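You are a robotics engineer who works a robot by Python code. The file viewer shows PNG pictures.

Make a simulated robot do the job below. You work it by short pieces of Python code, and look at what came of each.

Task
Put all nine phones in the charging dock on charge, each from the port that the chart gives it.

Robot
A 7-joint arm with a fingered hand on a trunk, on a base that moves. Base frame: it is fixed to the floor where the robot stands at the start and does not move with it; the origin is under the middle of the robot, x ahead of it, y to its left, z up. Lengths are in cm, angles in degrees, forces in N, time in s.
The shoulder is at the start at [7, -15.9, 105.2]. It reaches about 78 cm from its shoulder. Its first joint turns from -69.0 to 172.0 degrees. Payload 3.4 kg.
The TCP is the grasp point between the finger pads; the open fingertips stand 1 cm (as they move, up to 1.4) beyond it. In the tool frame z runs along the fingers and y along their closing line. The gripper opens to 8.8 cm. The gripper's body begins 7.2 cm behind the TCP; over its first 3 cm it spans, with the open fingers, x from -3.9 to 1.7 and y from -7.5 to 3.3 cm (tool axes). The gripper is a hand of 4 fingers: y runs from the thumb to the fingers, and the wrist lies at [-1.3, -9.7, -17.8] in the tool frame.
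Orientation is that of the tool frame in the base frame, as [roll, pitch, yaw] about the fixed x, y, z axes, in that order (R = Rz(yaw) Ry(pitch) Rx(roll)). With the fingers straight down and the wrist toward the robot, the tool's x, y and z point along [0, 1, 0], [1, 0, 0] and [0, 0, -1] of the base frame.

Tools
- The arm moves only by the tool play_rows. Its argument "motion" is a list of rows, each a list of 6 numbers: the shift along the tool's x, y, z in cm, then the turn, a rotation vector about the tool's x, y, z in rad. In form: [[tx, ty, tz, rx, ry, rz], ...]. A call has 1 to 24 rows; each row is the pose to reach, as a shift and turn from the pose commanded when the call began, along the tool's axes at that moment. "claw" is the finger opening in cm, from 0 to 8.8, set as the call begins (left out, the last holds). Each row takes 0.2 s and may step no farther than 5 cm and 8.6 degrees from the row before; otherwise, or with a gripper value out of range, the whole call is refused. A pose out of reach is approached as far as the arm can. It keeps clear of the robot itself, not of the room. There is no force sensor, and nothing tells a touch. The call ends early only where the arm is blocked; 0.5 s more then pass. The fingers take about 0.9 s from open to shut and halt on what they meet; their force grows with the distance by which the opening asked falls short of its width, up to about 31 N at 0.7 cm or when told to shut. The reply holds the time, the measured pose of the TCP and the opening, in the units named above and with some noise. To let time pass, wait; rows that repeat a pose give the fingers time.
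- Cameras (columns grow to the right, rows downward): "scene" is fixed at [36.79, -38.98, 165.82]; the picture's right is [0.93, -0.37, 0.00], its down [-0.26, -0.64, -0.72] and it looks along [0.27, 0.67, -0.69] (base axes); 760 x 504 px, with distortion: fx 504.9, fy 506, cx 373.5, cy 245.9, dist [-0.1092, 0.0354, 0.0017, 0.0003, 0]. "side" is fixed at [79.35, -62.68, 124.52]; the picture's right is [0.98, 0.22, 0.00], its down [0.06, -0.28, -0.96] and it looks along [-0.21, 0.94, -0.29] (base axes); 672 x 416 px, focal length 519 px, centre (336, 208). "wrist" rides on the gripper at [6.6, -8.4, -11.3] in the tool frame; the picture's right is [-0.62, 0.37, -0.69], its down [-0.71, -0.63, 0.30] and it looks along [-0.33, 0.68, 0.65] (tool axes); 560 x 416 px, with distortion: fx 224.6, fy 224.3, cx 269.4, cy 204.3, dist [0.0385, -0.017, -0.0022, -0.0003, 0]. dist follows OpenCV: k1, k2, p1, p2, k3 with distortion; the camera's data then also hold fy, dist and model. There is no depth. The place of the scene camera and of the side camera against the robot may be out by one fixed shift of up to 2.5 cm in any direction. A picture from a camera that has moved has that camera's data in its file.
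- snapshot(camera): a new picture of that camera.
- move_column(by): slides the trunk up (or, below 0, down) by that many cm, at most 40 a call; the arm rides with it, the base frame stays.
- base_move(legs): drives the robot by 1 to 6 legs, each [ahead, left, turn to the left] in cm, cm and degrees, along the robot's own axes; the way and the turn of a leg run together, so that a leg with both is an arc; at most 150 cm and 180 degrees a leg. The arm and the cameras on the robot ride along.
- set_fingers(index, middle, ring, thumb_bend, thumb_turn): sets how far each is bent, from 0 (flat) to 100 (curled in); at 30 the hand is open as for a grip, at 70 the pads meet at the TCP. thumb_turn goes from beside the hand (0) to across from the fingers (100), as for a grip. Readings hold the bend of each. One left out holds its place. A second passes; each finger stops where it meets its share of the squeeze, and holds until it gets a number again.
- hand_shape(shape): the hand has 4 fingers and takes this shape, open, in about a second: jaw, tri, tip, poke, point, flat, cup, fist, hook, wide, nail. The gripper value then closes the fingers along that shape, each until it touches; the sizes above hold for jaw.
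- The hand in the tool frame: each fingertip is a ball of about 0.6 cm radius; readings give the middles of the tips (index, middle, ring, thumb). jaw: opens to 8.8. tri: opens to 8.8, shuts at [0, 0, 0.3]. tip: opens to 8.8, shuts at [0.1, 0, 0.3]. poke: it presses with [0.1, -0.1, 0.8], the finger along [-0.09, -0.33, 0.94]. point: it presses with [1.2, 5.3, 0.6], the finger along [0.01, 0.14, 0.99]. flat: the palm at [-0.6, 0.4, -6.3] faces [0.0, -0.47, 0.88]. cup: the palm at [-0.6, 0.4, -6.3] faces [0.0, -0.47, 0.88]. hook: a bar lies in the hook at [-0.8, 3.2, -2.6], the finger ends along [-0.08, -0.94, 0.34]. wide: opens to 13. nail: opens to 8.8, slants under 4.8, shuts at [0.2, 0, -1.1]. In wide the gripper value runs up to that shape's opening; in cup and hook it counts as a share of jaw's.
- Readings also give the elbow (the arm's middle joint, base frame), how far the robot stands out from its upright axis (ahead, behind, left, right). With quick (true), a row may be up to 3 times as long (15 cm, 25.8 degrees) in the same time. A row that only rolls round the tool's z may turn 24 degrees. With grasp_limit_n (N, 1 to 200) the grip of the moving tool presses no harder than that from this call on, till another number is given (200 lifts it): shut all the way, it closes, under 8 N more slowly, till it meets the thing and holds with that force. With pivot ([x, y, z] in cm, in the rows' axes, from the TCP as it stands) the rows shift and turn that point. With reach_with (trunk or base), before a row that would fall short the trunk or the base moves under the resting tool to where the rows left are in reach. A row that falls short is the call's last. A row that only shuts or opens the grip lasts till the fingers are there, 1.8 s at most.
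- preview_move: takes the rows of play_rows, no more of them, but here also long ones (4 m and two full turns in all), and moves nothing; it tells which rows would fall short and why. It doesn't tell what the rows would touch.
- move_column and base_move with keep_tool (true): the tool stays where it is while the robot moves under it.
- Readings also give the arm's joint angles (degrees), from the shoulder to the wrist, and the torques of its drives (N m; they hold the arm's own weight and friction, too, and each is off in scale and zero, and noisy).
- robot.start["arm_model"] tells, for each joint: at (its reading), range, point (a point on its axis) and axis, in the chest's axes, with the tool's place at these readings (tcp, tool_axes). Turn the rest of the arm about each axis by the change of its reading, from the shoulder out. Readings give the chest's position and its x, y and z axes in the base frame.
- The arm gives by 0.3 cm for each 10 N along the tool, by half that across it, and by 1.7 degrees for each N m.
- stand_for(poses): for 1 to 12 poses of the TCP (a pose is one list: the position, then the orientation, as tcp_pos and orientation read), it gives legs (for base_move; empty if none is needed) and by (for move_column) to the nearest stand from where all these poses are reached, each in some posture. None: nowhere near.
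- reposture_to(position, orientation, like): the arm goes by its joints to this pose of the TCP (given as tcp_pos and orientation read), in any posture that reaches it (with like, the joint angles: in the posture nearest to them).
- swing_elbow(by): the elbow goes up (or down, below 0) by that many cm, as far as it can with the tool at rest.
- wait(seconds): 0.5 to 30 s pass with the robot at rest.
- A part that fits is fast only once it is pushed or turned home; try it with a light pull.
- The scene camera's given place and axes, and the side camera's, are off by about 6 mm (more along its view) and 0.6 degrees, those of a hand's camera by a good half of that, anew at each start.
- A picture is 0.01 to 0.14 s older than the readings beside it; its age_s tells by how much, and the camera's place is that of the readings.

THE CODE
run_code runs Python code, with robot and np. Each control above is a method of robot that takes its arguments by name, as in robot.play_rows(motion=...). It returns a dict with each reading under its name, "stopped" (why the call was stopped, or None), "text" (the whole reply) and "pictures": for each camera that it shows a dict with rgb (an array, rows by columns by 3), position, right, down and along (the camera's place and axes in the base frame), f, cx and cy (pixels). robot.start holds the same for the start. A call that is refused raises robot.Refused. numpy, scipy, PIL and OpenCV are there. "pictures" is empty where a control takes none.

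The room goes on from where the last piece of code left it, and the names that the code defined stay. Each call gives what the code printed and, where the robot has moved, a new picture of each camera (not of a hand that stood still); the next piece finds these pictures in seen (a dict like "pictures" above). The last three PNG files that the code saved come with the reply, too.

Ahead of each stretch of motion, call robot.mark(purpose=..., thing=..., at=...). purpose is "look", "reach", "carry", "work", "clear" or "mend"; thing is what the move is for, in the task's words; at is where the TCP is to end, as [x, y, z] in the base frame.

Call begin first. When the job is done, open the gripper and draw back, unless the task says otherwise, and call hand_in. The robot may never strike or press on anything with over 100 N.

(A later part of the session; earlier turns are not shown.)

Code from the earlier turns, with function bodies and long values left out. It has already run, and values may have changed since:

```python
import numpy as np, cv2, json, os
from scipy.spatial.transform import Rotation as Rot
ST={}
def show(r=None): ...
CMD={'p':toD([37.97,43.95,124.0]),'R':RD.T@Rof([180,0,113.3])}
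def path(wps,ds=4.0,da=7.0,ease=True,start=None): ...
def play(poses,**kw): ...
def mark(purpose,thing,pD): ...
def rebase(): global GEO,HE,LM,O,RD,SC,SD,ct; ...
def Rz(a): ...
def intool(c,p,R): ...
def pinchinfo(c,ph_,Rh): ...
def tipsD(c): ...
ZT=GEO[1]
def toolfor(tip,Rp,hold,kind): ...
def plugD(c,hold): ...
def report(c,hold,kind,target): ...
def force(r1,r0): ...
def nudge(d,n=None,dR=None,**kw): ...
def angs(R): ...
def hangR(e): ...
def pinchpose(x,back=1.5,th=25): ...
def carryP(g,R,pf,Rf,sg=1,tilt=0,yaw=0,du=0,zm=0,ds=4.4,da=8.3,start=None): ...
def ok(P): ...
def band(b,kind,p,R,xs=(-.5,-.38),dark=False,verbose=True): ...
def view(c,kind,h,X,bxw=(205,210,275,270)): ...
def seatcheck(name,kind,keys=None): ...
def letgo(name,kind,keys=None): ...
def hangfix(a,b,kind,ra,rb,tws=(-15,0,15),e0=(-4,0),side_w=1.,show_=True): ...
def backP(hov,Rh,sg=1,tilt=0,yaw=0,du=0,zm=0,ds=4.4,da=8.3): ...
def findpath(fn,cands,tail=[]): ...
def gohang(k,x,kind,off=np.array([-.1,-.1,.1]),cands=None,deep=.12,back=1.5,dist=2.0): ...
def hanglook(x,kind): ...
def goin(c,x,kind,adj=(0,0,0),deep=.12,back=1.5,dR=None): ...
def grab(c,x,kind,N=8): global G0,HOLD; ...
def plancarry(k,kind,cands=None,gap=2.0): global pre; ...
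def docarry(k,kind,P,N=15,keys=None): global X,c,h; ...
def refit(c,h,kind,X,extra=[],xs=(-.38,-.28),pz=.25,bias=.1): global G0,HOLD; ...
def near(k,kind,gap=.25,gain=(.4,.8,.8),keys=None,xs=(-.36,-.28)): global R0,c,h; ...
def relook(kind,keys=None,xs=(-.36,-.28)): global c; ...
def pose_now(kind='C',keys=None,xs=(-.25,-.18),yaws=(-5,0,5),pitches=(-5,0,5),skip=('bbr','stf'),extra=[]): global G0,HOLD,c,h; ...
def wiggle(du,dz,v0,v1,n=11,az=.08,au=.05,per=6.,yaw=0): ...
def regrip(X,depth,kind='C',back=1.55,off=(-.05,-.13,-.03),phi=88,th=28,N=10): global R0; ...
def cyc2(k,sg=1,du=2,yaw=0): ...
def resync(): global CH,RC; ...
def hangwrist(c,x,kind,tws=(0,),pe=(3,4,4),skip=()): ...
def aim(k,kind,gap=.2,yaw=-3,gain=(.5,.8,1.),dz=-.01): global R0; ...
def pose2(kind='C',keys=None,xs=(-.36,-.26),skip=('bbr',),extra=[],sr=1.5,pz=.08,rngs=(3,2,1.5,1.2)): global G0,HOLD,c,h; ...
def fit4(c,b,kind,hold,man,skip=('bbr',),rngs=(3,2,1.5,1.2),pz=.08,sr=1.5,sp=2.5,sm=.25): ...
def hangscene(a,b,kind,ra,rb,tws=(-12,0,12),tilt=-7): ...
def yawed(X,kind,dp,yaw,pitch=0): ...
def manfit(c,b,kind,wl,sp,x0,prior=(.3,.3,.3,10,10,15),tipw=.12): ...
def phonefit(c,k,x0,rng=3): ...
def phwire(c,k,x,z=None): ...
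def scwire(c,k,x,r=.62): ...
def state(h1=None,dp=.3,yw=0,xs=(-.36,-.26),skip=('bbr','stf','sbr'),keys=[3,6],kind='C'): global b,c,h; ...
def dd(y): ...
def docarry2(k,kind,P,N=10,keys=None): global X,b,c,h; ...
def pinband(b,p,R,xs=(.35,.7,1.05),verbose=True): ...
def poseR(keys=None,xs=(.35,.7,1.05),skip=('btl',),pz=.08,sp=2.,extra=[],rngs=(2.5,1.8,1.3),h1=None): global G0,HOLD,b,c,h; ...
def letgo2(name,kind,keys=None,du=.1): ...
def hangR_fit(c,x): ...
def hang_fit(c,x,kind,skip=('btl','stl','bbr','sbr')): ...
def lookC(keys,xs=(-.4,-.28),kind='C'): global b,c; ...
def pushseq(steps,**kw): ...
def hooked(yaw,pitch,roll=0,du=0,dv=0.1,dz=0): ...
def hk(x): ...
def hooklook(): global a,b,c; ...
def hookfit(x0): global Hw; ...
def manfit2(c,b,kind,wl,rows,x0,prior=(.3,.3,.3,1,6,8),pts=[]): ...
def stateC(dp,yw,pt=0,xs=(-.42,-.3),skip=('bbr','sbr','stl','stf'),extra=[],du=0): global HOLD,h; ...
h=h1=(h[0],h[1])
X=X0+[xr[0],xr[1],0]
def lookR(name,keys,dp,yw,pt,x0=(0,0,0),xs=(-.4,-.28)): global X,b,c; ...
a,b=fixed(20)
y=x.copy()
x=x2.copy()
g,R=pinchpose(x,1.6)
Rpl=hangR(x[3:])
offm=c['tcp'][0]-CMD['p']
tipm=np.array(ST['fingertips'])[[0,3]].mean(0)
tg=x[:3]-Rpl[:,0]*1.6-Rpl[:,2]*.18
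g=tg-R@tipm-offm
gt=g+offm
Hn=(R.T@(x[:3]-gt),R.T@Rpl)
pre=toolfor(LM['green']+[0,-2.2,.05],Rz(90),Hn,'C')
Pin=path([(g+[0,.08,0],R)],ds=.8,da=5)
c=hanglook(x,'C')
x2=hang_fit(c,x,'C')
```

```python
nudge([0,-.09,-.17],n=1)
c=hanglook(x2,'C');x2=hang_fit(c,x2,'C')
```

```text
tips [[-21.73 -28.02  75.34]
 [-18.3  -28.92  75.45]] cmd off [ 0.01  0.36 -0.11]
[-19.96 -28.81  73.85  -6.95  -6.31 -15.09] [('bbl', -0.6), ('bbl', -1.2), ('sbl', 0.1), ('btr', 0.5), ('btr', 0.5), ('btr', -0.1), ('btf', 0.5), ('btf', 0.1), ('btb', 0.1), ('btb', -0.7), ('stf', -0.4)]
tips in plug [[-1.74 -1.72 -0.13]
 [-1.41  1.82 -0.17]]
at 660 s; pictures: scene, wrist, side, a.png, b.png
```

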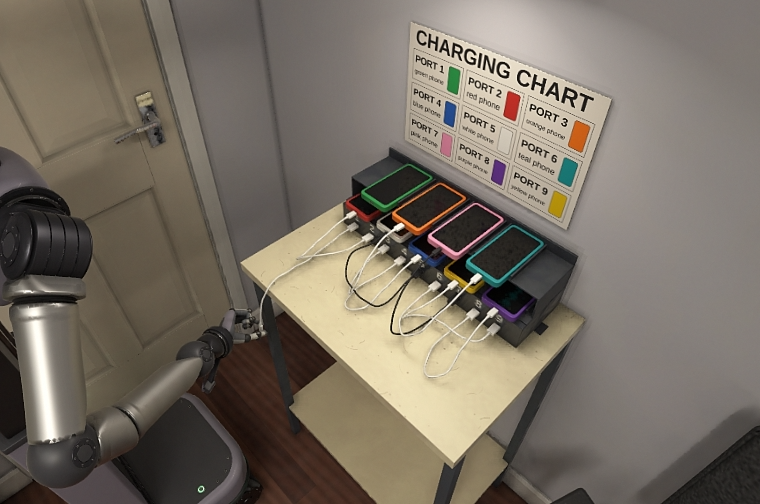

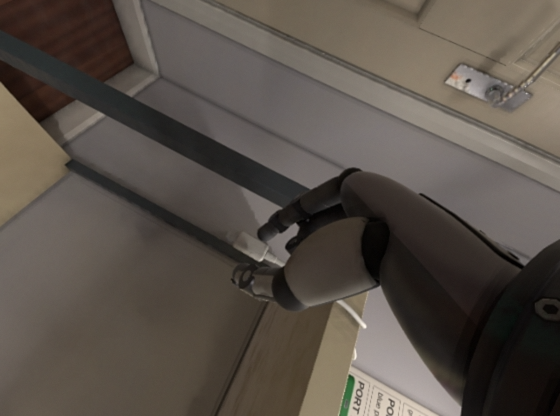

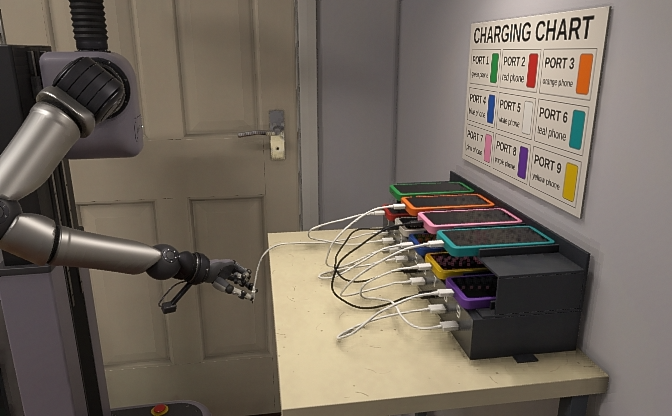

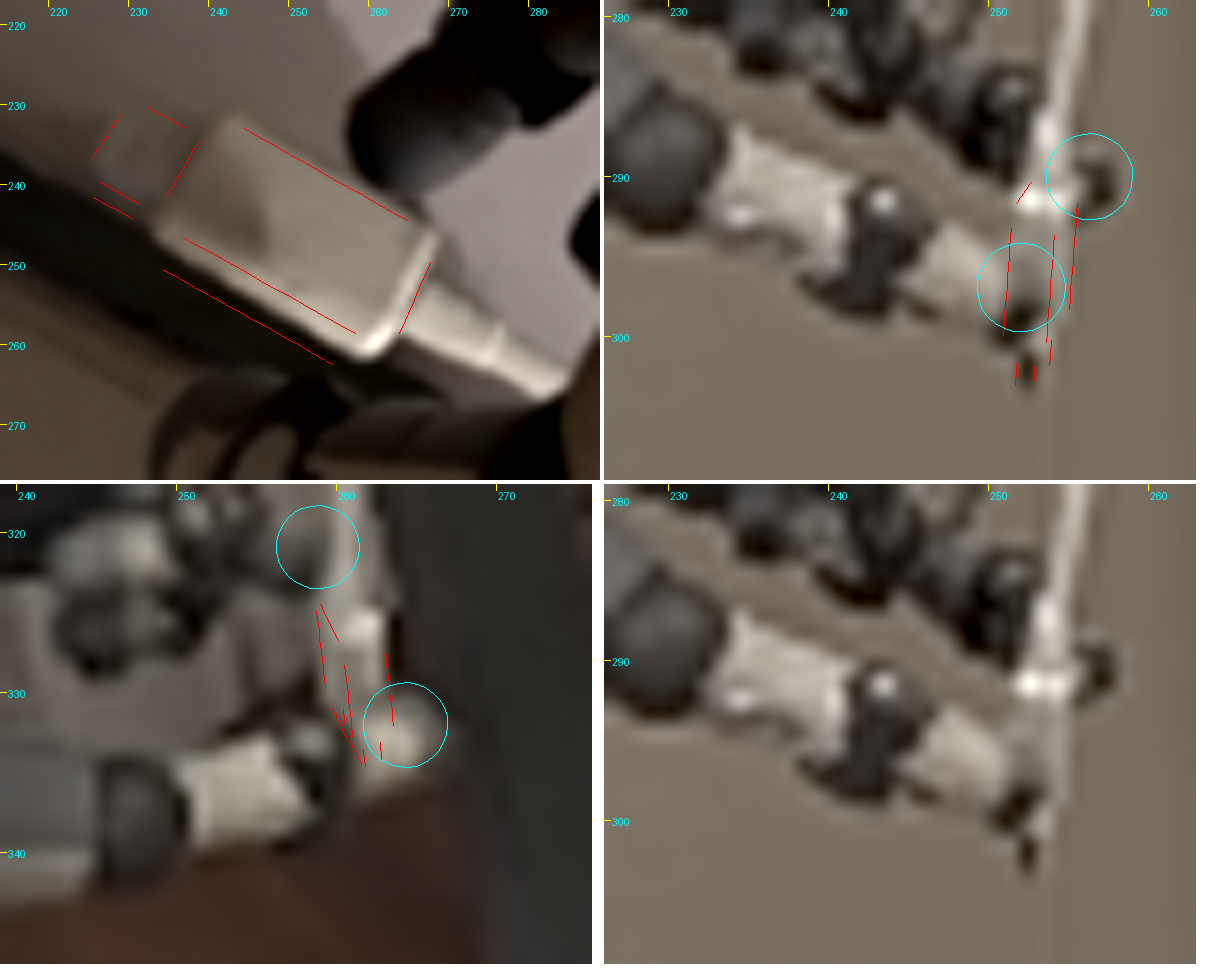

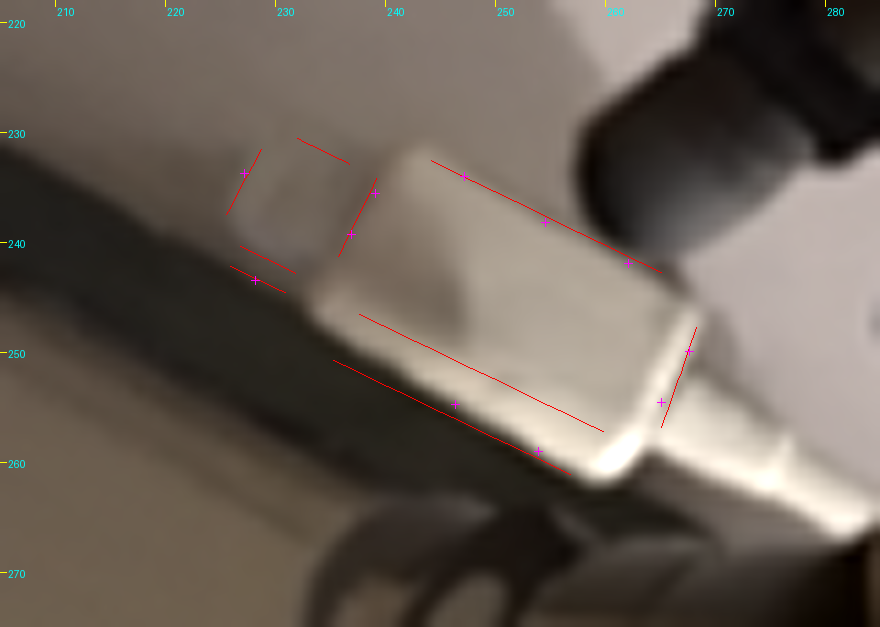

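```python
x=x2.copy();x[4]=-2;x[1]+=.03
c=grab(c,x,'C',N=9)
y=x.copy();y[:3]+=hangR(y[3:])@np.array([.05,.18,.05])
x3=hang_fit(c,y,'C',skip=('stl','bbr','sbr','btl'))
```

```text
t 661.4 tcpD [-20.11 -28.7   75.54] ori [-178.2, 58.7, -171.8] open 0.91 stopped None 
 q [137.4, 139.9, -8.9, 117.8, -17.0, 2.7, 150.4] tau [-0.01, -3.37, 1.99, 3.48, -0.03, -0.52, -0.18] 
 tips [[0.08, 1.11, 0.3], [-0.71, -0.3, -4.55], [-2.1, -0.65, -5.1], [0.04, -0.95, 0.17]] bend [65.0, 98.0, 99.0, 67.0, 100.0] elbow [ -3.48 -68.23  99.93] chest [-0.96, 33.7, 117.74]
tips [[-21.1  -28.13  75.23]
 [-19.13 -28.75  75.37]] cmd off [ 0.02  0.4  -0.15]
[[-1.47 -1.2  -0.17]
 [-1.49  0.87 -0.07]]
[-19.92 -28.88  73.85  -6.53  -2.73 -15.19] [('bbl', -0.6), ('sbl', 0.0), ('btr', -0.1), ('btr', 0.6), ('str', -0.0), ('btf', -0.2), ('btf', -0.2), ('btb', 0.2), ('stf', 0.3)]
tips in plug [[-1.49 -1.24 -0.26]
 [-1.5   0.82 -0.17]]
at 661 s; pictures: scene, wrist, side, a.png, b.png
```

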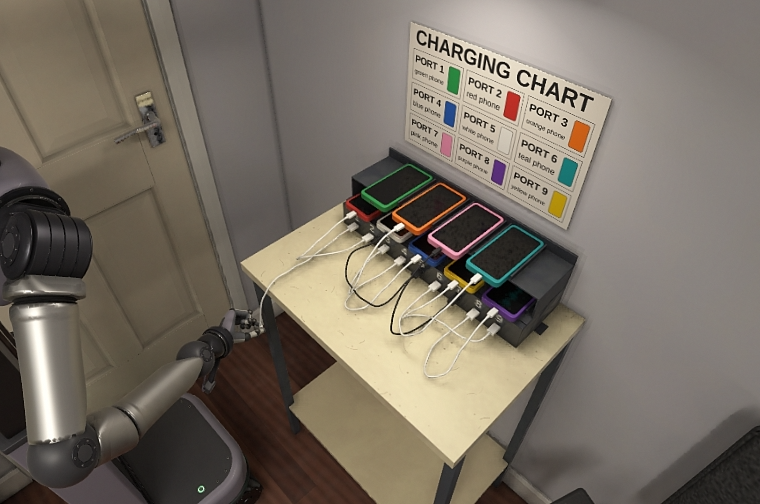

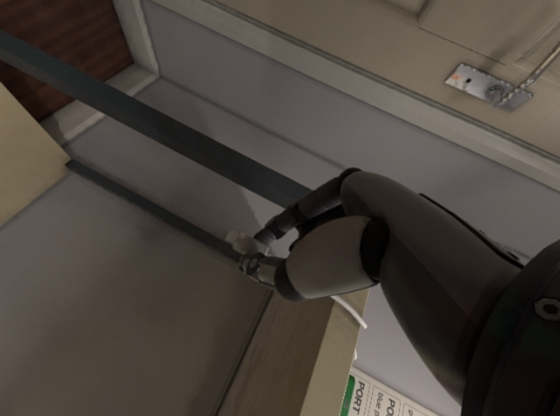

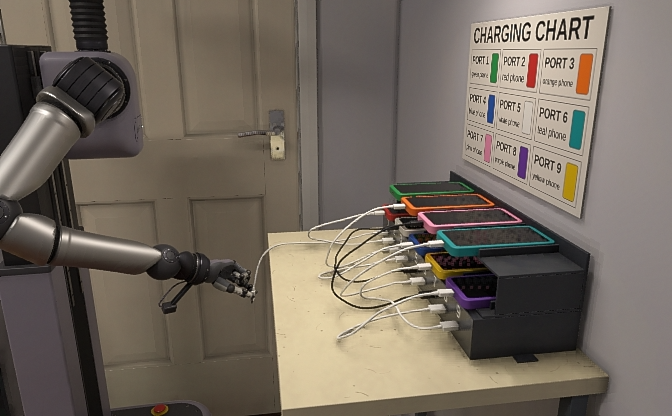

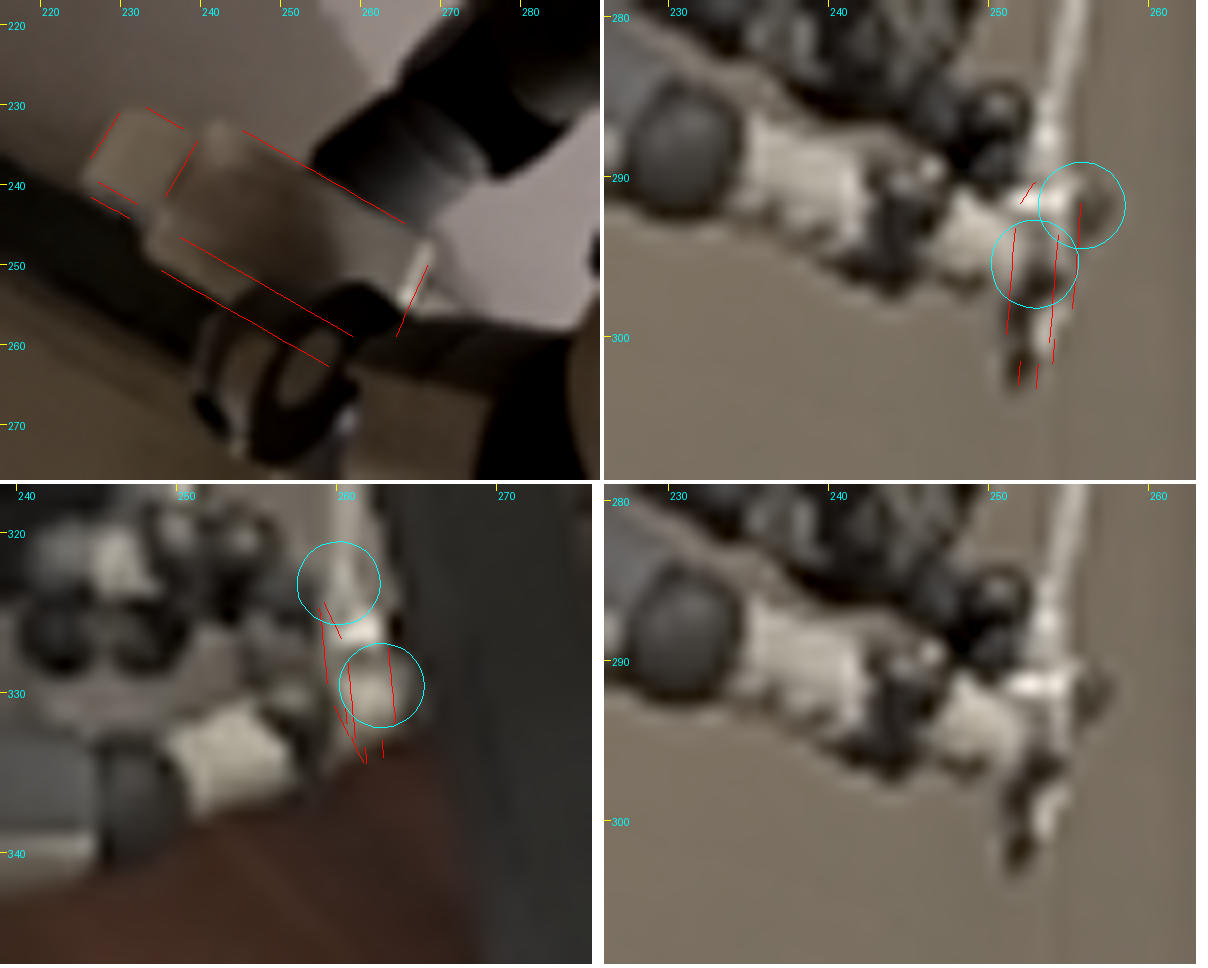

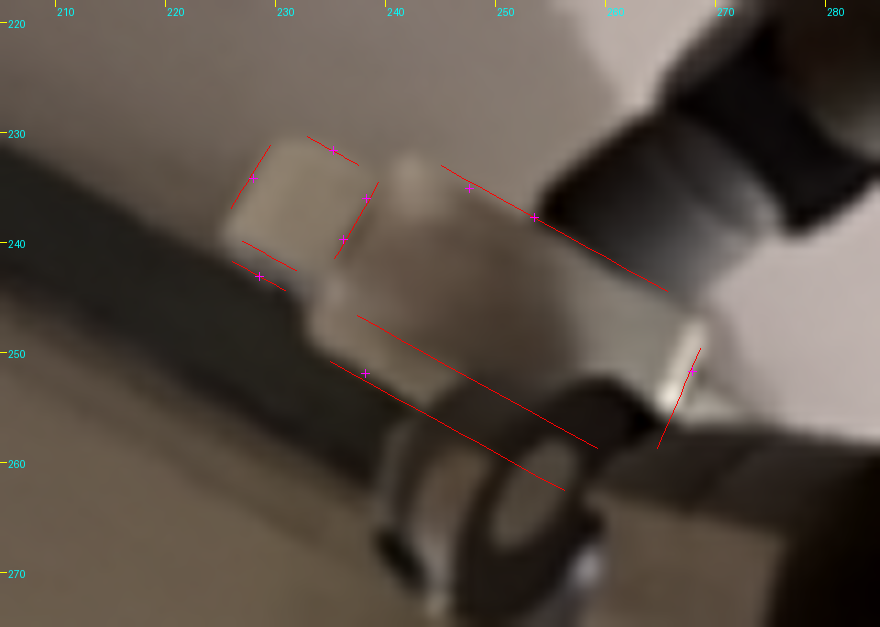

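```python
y=x3.copy();y[:3]+=hangR(y[3:])@np.array([0,-.15,-.1]);HOLD=intool(c,y[:3],hangR(y[3:]));print(pinchinfo(c,*HOLD))
P=plancarry(1,'C',cands=[(1,0,0,1),(1,0,12,1),(1,5,18,1),(1,0,20,0)])
K1=[1,2,3,'white','red','orange']
docarry2(1,'C',P,N=10,keys=K1)
print('tips',tipsD(c)+[0,0,ZT])
```

```text
[[-1.49 -1.09 -0.16]
 [-1.5   0.97 -0.07]]
(1, 0, 0, 1) 24 OK
t 666.8 tcpD [-14.28  -4.45  98.1 ] ori [179.5, -25.2, 19.1] open 0.8 stopped None 
 q [109.7, 38.6, 54.3, 91.4, 65.0, 86.9, -22.7] tau [13.67, -1.87, 4.41, -2.28, -0.5, 0.13, -0.21] 
 tips [[0.21, 1.06, 0.29], [-0.69, -0.17, -4.95], [-2.08, -0.32, -5.54], [0.04, -0.95, 0.17]] bend [66.0, 100.0, 100.0, 67.0, 100.0] elbow [ -6.86 -33.43 123.91] chest [-0.85, 33.82, 117.75]
loc +- [0.02 0.02 0.03] pts 1/1 edges 34/34 | tcp [-14.23  -4.57  97.87] off [ 0.2  -0.08 -0.04] [-0.13 -0.33 -0.02]
with plugs 47 shift [ 0.   -0.   -0.03] +- [0.01 0.02 0.02] off [ 0.21 -0.07 -0.06]
tip-target [ 0.21 -2.27 -0.01] roll,pitch(down+),yaw [-0.36  0.07 -0.03]
tips [[-13.15  -4.29  97.69]
 [-15.17  -4.41  97.7 ]]
at 667 s; pictures: scene, wrist, side, a.png
```

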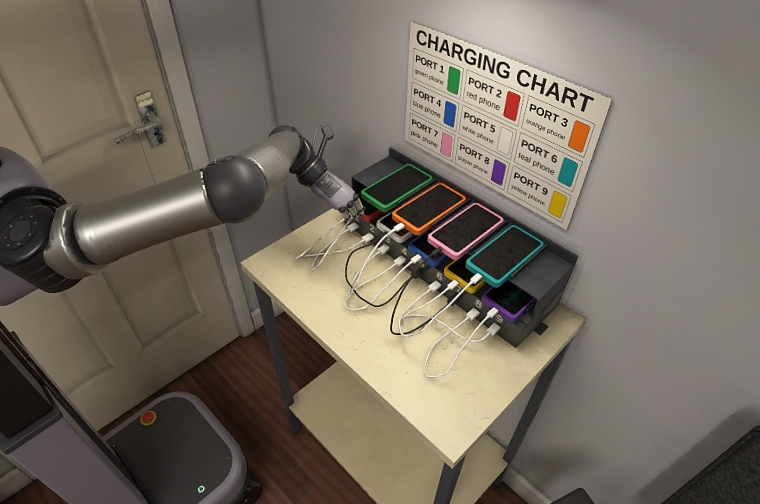

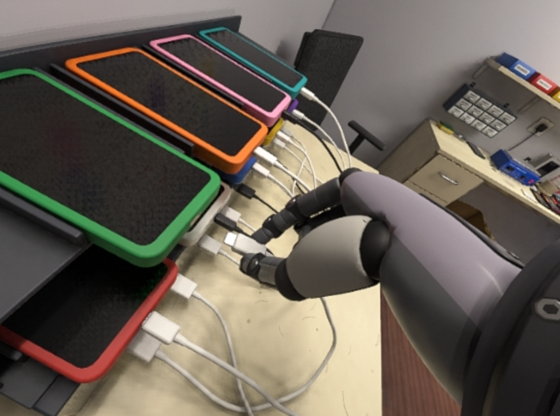

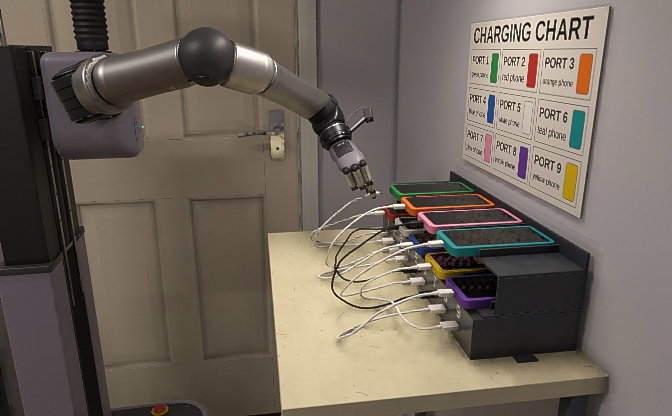

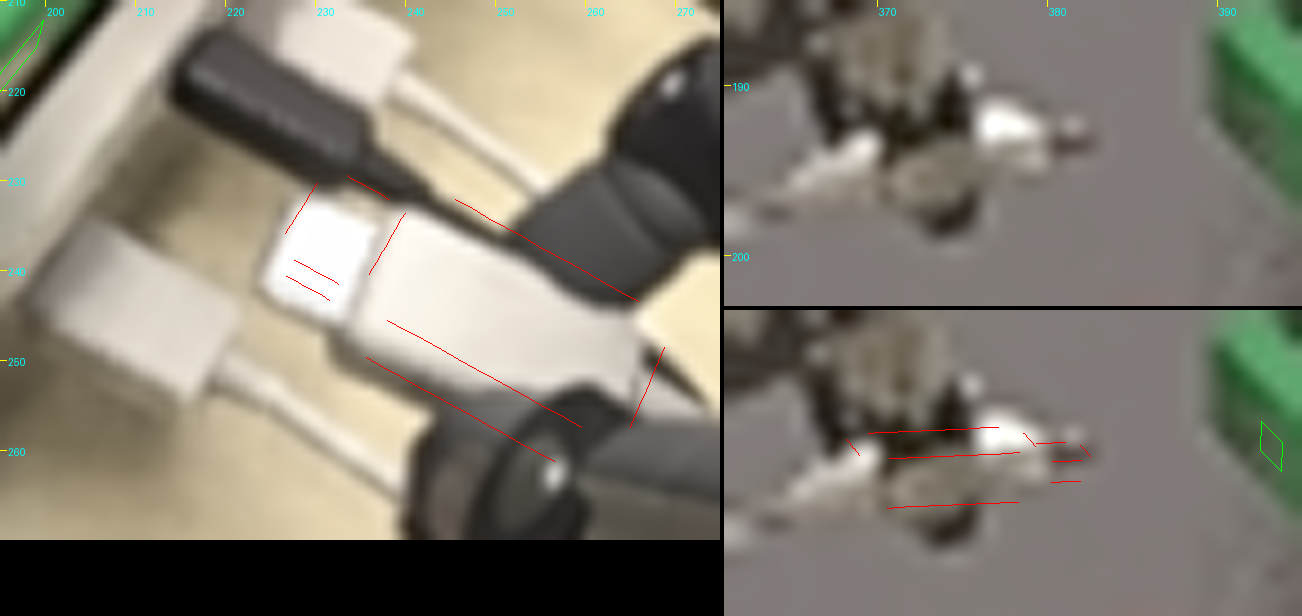

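```python
h1=(h[0]+h[1]@np.array([.1,.05,.08]),h[1]@Rot.from_rotvec(np.radians([0,-3,0])).as_matrix())
man=[(p_,col,row-.2) for p_,col,row in band(b,'C',*plugD(c,h1),xs=(-.45,-.33))]
h=fit4(c,b,'C',h1,man,skip=('bbr','sbr','stl'),pz=.15,sr=.6,sp=4);report(c,h,'C',X);print('pinch',pinchinfo(c,*h));view(c,'C',h,X,bxw=(195,210,275,270))
g_=b['avg'].mean(2);print(np.c_[np.arange(188,199),g_[188:199,365:385]].round().astype(int))
xg=phonefit(c,'green',[0,0,0])
```

```text
band x -0.45 col 377.2 centre off -0.05 width 2.20 hi 221
band x -0.33 col 377.8 centre off 0.05 width 2.20 hi 214
d [-0.01  0.12 -0.14 -0.28 -6.28  2.65] side [ 0.13 -0.04] [('btl', 0.5), ('bbl', -0.2), ('sbl', 0.2), ('btr', -0.3), ('btr', 0.5), ('str', -1.0), ('btf', 0.2), ('btf', -0.9), ('btb', -0.2), ('stf', 0.7)]
tip-target [-0.05 -2.19  0.19] roll,pitch(down+),yaw [-0.93 -9.19  2.72]
pinch [[-1.54 -1.2   0.04]
 [-1.55  0.82  0.08]]
[[188  42  43  52  88  77  87  68  93 111 103 104  97  98  99  99  98  98  98  98  98]
 [189  65  22  37  97  90  92  52  85  99  53 157 100  96  97  98  98  98  98  98  98]
 [190 100  28  25  58  65 100  76  90  45  18  73  95  94  90  93  98  98  98  98  98]
 [191 111  35  21  69  26  44  29  77  26  17  68 189 203 141  91  92  98  97  99  98]
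 [192 105  73  14  44  66  21  20  26  22  18  68 254 252 251 169 100 133  97  99  98]
 [193  96 104  56 164 212  54  23  33  65  80  87 159 138 132 130  60  54  69  99  98]
 [194  98 164 171 187 156  44  80 101  90  81  87 101 106 130 145  89 100 100 100  98]
 [195 167 153 137 126 110  88 117  89  88  82  80  83  99  90  93  95  99  99  98  98]
 [196 124 114 116 102 112  73  99  95  84  80  43  91  99  97  98  98  98  98  98  98]
 [197  99  98  94  95  98  92  83  59  45  29  34 108 100  98  98  98  97  97  98  98]
 [198  98  97  97  98  99 100 103  80  34  36  68 104 100  98  98  98  97  97  98  98]]
green shift u,v,yaw [0.   0.   0.01] +- [0.01 0.01 0.16] 18 [[-2.5, 0.7], [-1.8, 0.7], [-0.9, 0.7], [0.0, 0.7], [0.9, 0.7], [1.8, 0.7], [2.5, 0.7], [-3.4, 1.6], [-3.4, 2.2], [-3.4, 2.9], [-3.4, 3.8], [-3.4, 6.0], [3.4, 1.6], [3.4, 2.2], [3.4, 2.9], [3.4, 3.8], [3.4, 6.0], [3.4, 9.0]]
at 667 s; pictures: a.png
```

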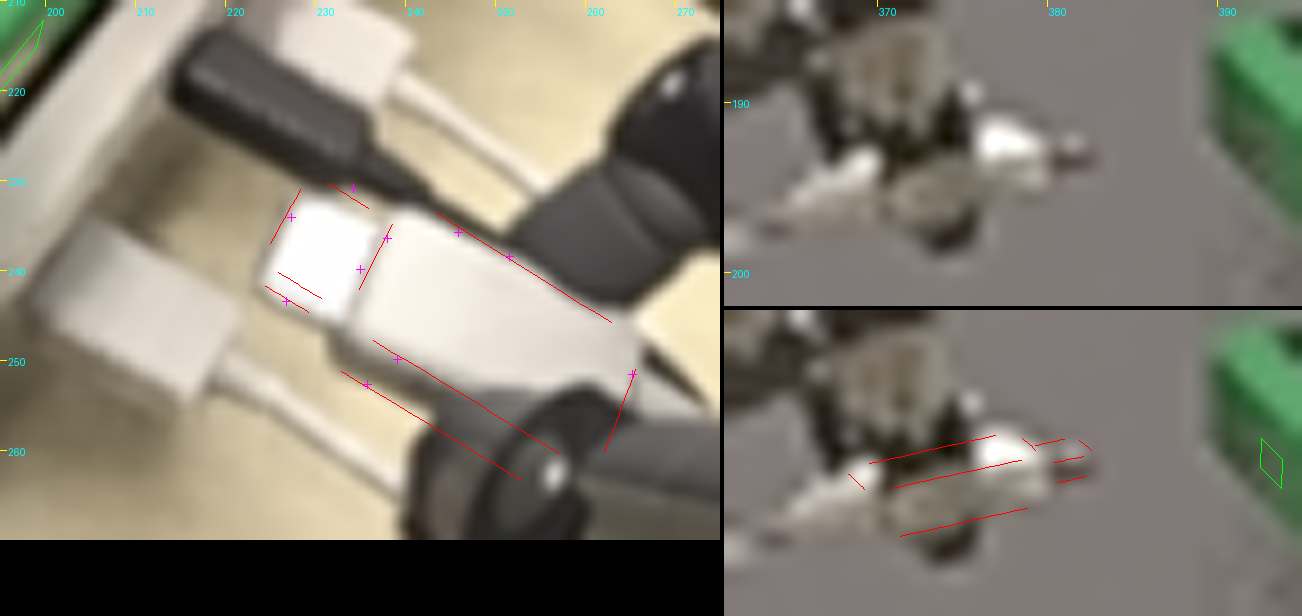

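```python
man2=man+[(np.array([-1.95,0,.31]),369.3,193.3)]*2
h=fit4(c,b,'C',h,man2,skip=('bbr','sbr','stl','str'),pz=.15,sr=.6,sp=4);report(c,h,'C',X);print('pinch',pinchinfo(c,*h));view(c,'C',h,X,bxw=(195,210,275,270))
```

```text
d [-0.    0.03  0.06 -0.17  2.55 -0.96] side [ 0.07 -0.08  0.12  0.12] [('btl', 0.5), ('bbl', -0.4), ('sbl', -0.1), ('btr', -0.2), ('btr', 0.4), ('btf', 0.4), ('btf', -0.7), ('btb', -0.5), ('stf', 0.8)]
tip-target [-0.05 -2.19  0.15] roll,pitch(down+),yaw [-0.96 -6.66  1.71]
pinch [[-1.51 -1.24 -0.02]
 [-1.57  0.78  0.03]]
at 667 s; pictures: a.png
```

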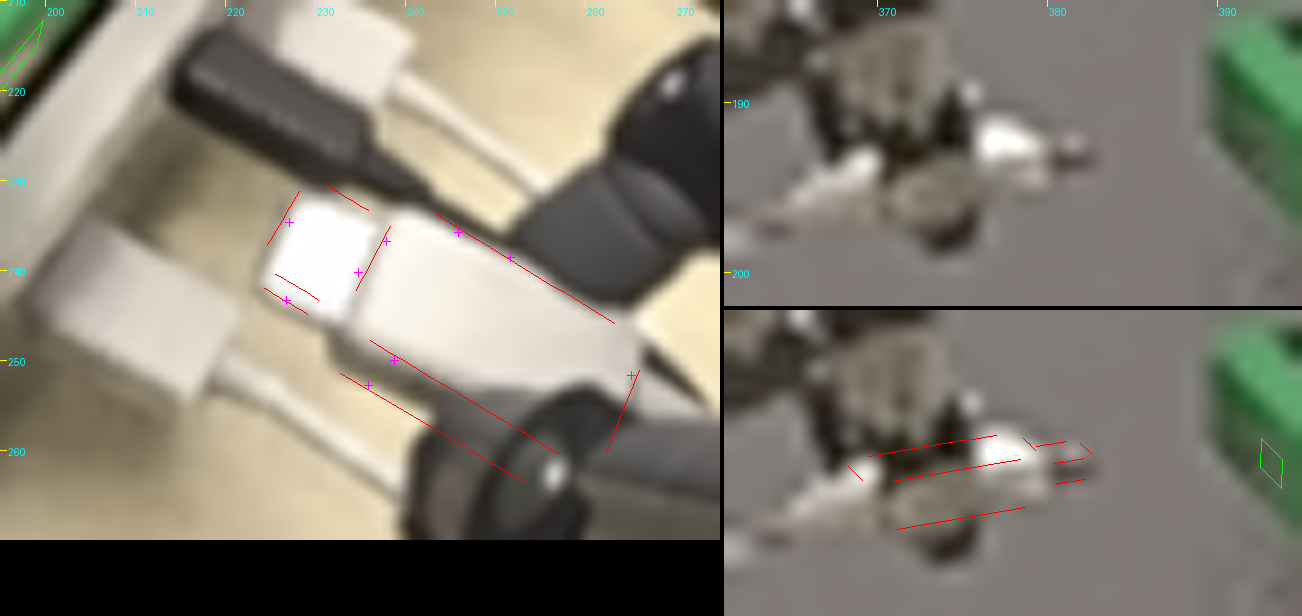

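```python
aim(1,'C',gap=.3,yaw=-1.5,gain=(.5,.85,1.))
lookC(K1);print(c['off'])
```

```text
move [-0.08  1.88  0.07]
loc +- [0.02 0.02 0.02] pts 1/1 edges 27/28 | tcp [-14.45  -2.54  97.63] off [ 0.07  0.07 -0.36] [-0.1  -0.09  0.18]
same hold tip-target [-0.14 -0.16 -0.32] roll,pitch(down+),yaw [-0.27 -0.97 -1.32]
tips [[-13.52  -2.54  97.33]
 [-15.46  -2.38  97.34]]
band x -0.4 col 387.0 centre off 0.65 width 2.00 hi 212
band x -0.28 col 387.6 centre off 0.70 width 2.10 hi 213
[ 0.08  0.07 -0.37]
at 669 s; pictures: scene, wrist, side, a.png
```

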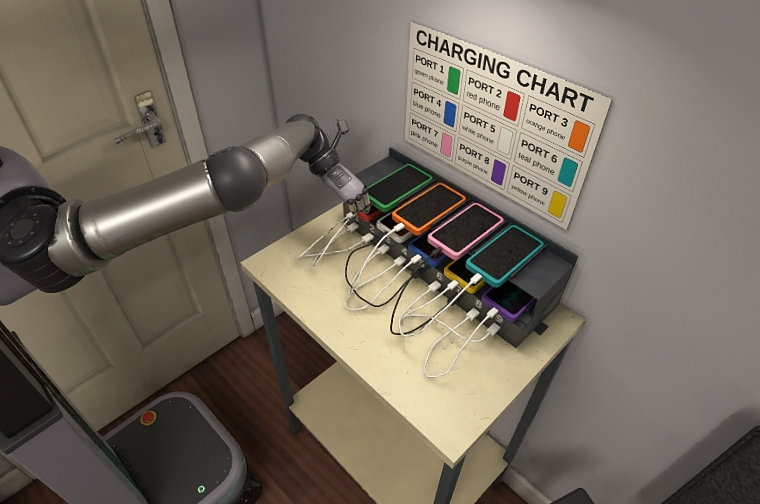

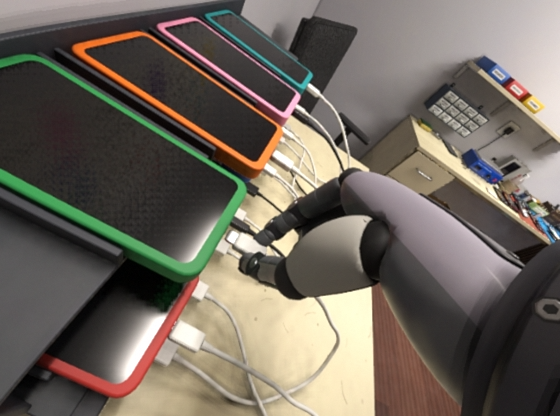

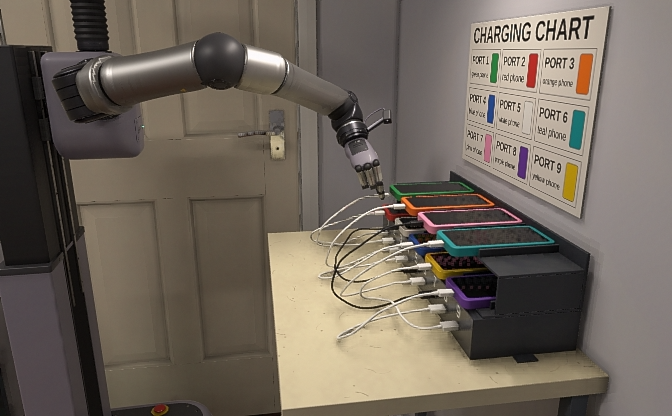

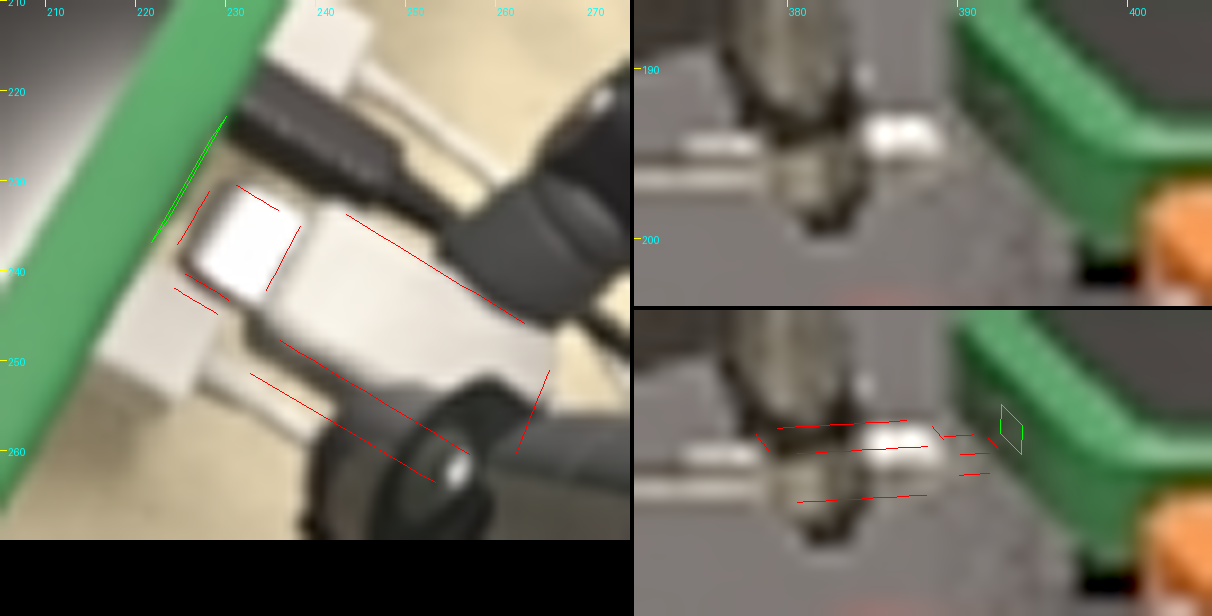

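```python
h1=(h[0]+h[1]@np.array([-.03,-.15,-.03]),h[1])
man=[(p_,col,row-.2) for p_,col,row in band(b,'C',*plugD(c,h1),xs=(-.45,-.33))]
g_=b['avg'].mean(2);print(np.c_[np.arange(191,201),g_[191:201,373:393]].round().astype(int))
h=fit4(c,b,'C',h1,man,skip=('bbr','sbr','stl'),pz=.12,sr=.6,sp=2);report(c,h,'C',X);print('pinch',pinchinfo(c,*h),ST['fingertips'][0],ST['fingertips'][3]);view(c,'C',h,X)
```

```text
band x -0.45 col 386.8 centre off 0.35 width 2.00 hi 210
band x -0.33 col 387.4 centre off 0.35 width 2.00 hi 215
[[191  98  98 103  75  31  42 101  87  70  43  23  82  97  93  93  97  70  35  39  50]
 [192  97  96  99 100  27  21  31  49  64  25  17  53 100  92  97  92  99  42  31  36]
 [193  95  95  96 101  51  47  24  24  26  20  27 117 236 230 251 173  95  92  41  43]
 [194  98 152 174 170 189 103  33  39  58  61  65 114 223 204 199 198 119  96  81  40]
 [195  64  87  95  96 100 108  93 111 116  67  65  52 103  89 106 120 111 104  84  78]
 [196 141 153 161 156 148 127  88 108 112  69  65  52  98  98 110 114  92  91  87  94]
 [197  92  93  93  92  92 106  84 108 112  66  36  42 107 105  96  84  96  96  90  86]
 [198  96  96  96  95  95  96  96  73  46  41  22  86 102  97  96  95  92  95  90  92]
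 [199  97  98  97  97  97  97  99 104  34  31  47  99 100  97  97  96  92  89  90  92]
 [200  97  97  98  97  97  97  97 101 104 107 105 100  98  98  97  96  92  92  98  91]]
d [ 0.01  0.01  0.03 -0.54  2.76  0.16] side [-0.06 -0.03] [('btl', 0.3), ('btl', 0.7), ('bbl', 0.0), ('bbl', -0.2), ('sbl', -0.1), ('btr', -0.7), ('btr', -0.4), ('str', 0.2), ('btf', 0.0), ('btf', -0.2), ('btb', 1.0), ('stf', -0.0)]
tip-target [ 0.   -0.19 -0.42] roll,pitch(down+),yaw [-0.8   1.8  -1.19]
pinch [[-1.69 -0.93 -0.12]
 [-1.56  1.01 -0.08]] [-0.02, 0.91, 0.3] [-0.03, -1.04, 0.27]
at 669 s; pictures: a.png
```

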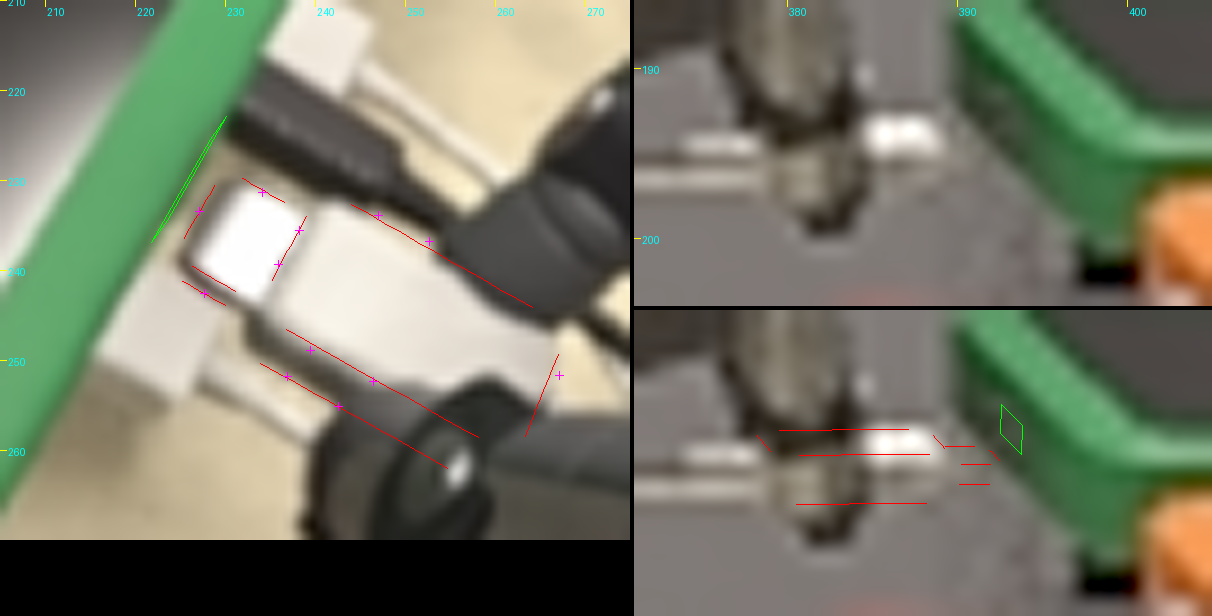

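```python
h=fit4(c,b,'C',h,man+[(np.array([-2.05,0,.31]),378.6,194.15)]*2,skip=('bbr','sbr','stl'),pz=.12,sr=.6,sp=2);report(c,h,'C',X)
nudge([.0,0.,.4],n=2)
lookC(K1);print(c['off']);R0=dict(ST)
```

```text
d [ 0.   -0.02 -0.03 -0.5  -0.72  0.58] side [ 0.05  0.07 -0.16 -0.16] [('btl', 0.3), ('btl', 0.7), ('bbl', 0.0), ('bbl', -0.1), ('sbl', -0.1), ('btr', -0.8), ('btr', -0.3), ('str', 0.2), ('btf', 0.1), ('btf', -0.2), ('btb', 1.1), ('btb', -0.0), ('stf', -0.0)]
tip-target [ 0.   -0.19 -0.43] roll,pitch(down+),yaw [-1.29  1.09 -0.6 ]
loc +- [0.02 0.02 0.03] pts 1/1 edges 27/27 | tcp [-14.44  -2.6   98.11] off [ 0.08  0.01 -0.27] [-0.16 -0.14  0.16]
same hold tip-target [ 0.02 -0.25  0.04] roll,pitch(down+),yaw [-1.38  1.14 -0.62]
tips [[-13.51  -2.61  97.81]
 [-15.45  -2.44  97.81]]
band x -0.4 col 386.8 centre off 0.05 width 2.00 hi 209
band x -0.28 col 387.4 centre off 0.05 width 2.00 hi 209
[ 0.1   0.   -0.29]
at 670 s; pictures: scene, wrist, side, a.png
```

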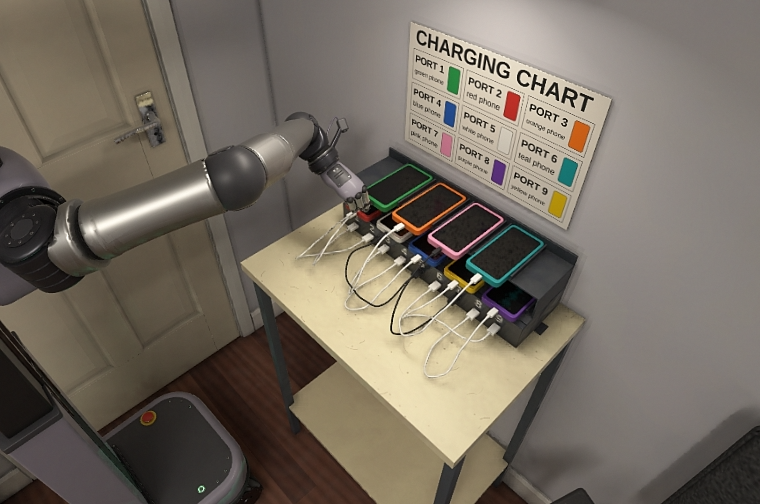

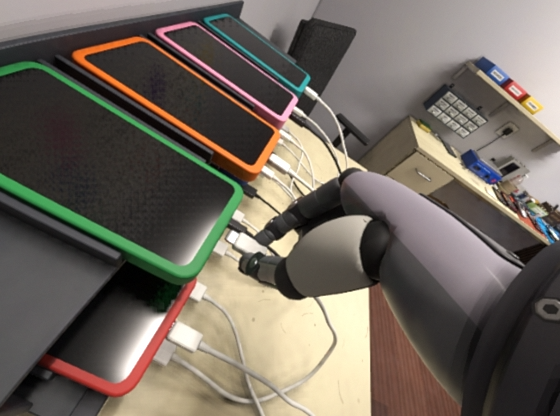

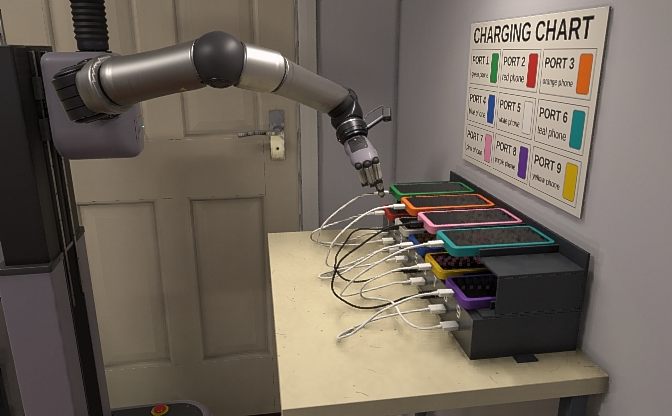

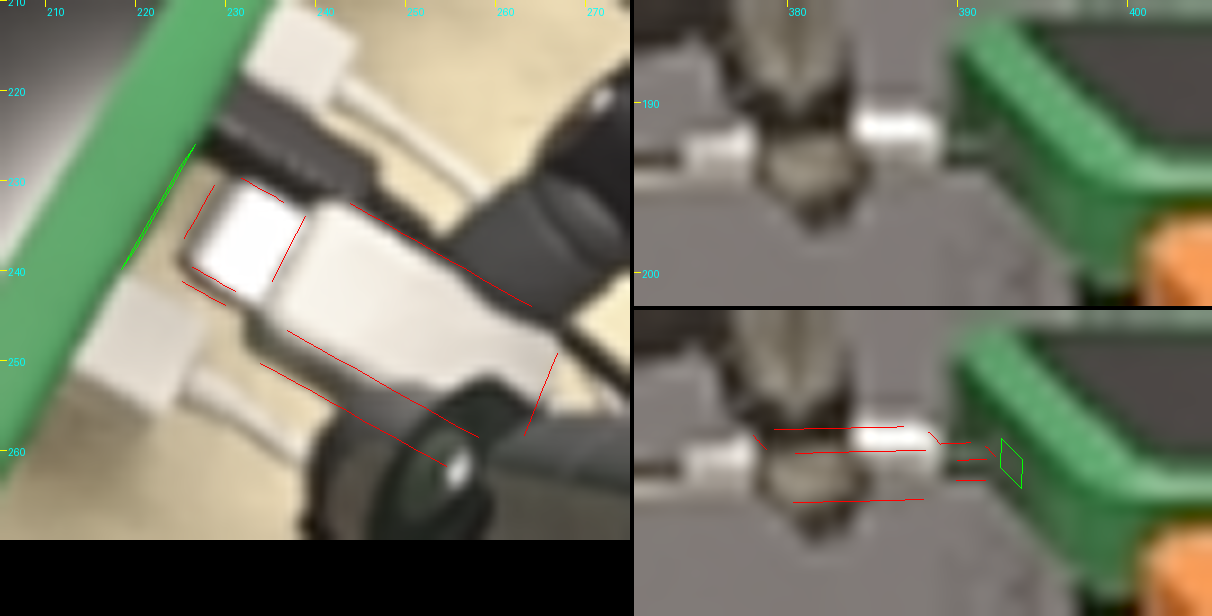

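```python
nudge([-.02,.25,-.06],n=2)
lookC(K1);print(c['off'],force(ST,R0));R0=dict(ST)
```

```text
loc +- [0.02 0.02 0.03] pts 1/1 edges 26/26 | tcp [-14.52  -2.4   98.05] off [ 0.02 -0.04 -0.28] [-0.15 -0.08  0.16]
same hold tip-target [-0.07 -0.04 -0.01] roll,pitch(down+),yaw [-1.27  1.11 -0.62]
tips [[-13.59  -2.4   97.75]
 [-15.53  -2.24  97.76]]
band x -0.4 col 387.7 centre off 0.25 width 2.00 hi 205
band x -0.28 col 388.3 centre off 0.30 width 2.10 hi 208
[ 0.03 -0.04 -0.29] [-0.52  1.61 -1.39]
at 670 s; pictures: scene, wrist, side, a.png
```

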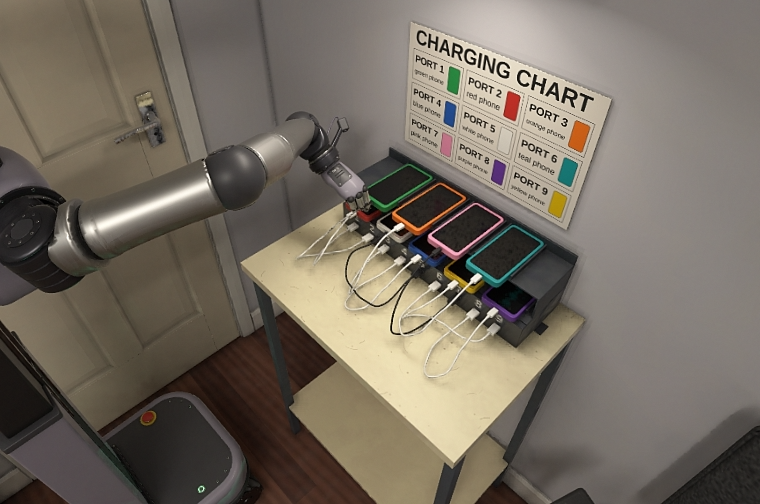

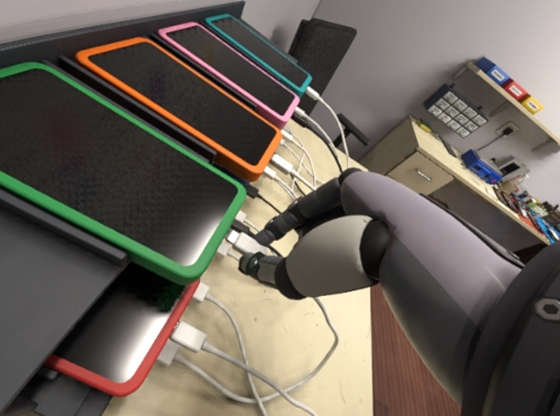

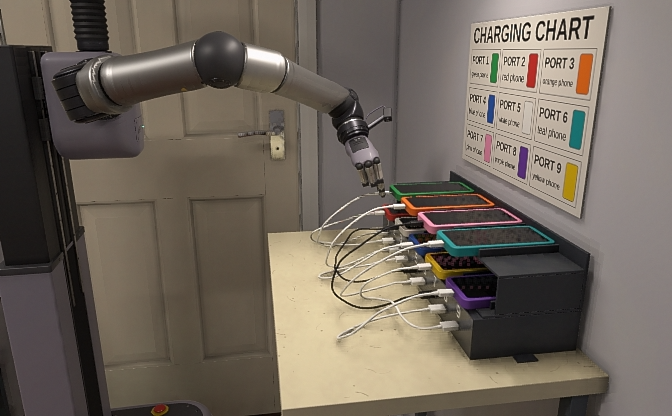

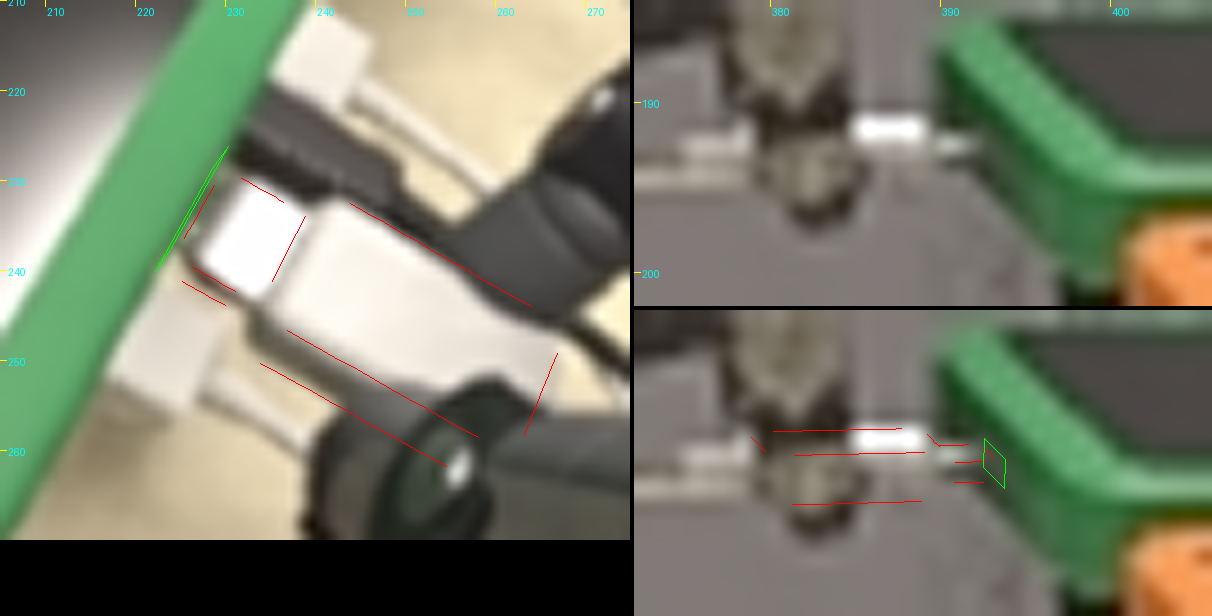

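```python
mark('work','USB-C plug into the green phone',CMD['p']+[0,.7,0])
pushseq([(.08,.06,.02,0),(.23,.06,.01,0),(.42,.03,-.02,0),(.6,-.01,-.06,0)])
lookC(K1);print(c['off'])
stateC(.2,-1,0,xs=(-.4,-.28))
```

```text
F [ 0.03  4.97 -0.22] adv [ 0.26  0.46 -0.04] open 0.69 tips [0.11, 1.04, 0.32] [0.0, -0.89, 0.28]
loc +- [0.02 0.03 0.03] pts 1/1 edges 26/26 | tcp [-14.44  -2.04  98.02] off [ 0.1  -0.28 -0.24] [-0.2 -0.1  0.2]
same hold tip-target [-0.    0.32 -0.03] roll,pitch(down+),yaw [-1.27  1.09 -0.59]
tips [[-13.38  -1.92  97.76]
 [-15.31  -1.85  97.74]]
band x -0.4 col 389.6 centre off 0.20 width 2.10 hi 201
band x -0.28 col 390.2 centre off 0.40 width 2.30 hi 180
[ 0.11 -0.27 -0.25]
band x -0.4 col 389.0 centre off 0.15 width 2.00 hi 208
band x -0.28 col 389.6 centre off 0.20 width 2.10 hi 203
d [-0.02  0.05  0.02 -0.37  0.96 -2.01] side [ 0.03 -0.  ] [('btl', 0.2), ('bbl', -0.6), ('sbl', 0.1), ('btr', 0.2), ('str', -0.1), ('btf', -0.1), ('btf', 0.0), ('btb', 0.7)]
tip-target [ 0.03  0.18 -0.02] roll,pitch(down+),yaw [-0.39  0.96 -3.01]
pinch [[-1.4  -1.1  -0.06]
 [-1.43  0.83 -0.06]]
at 671 s; pictures: scene, wrist, side, a.png
```

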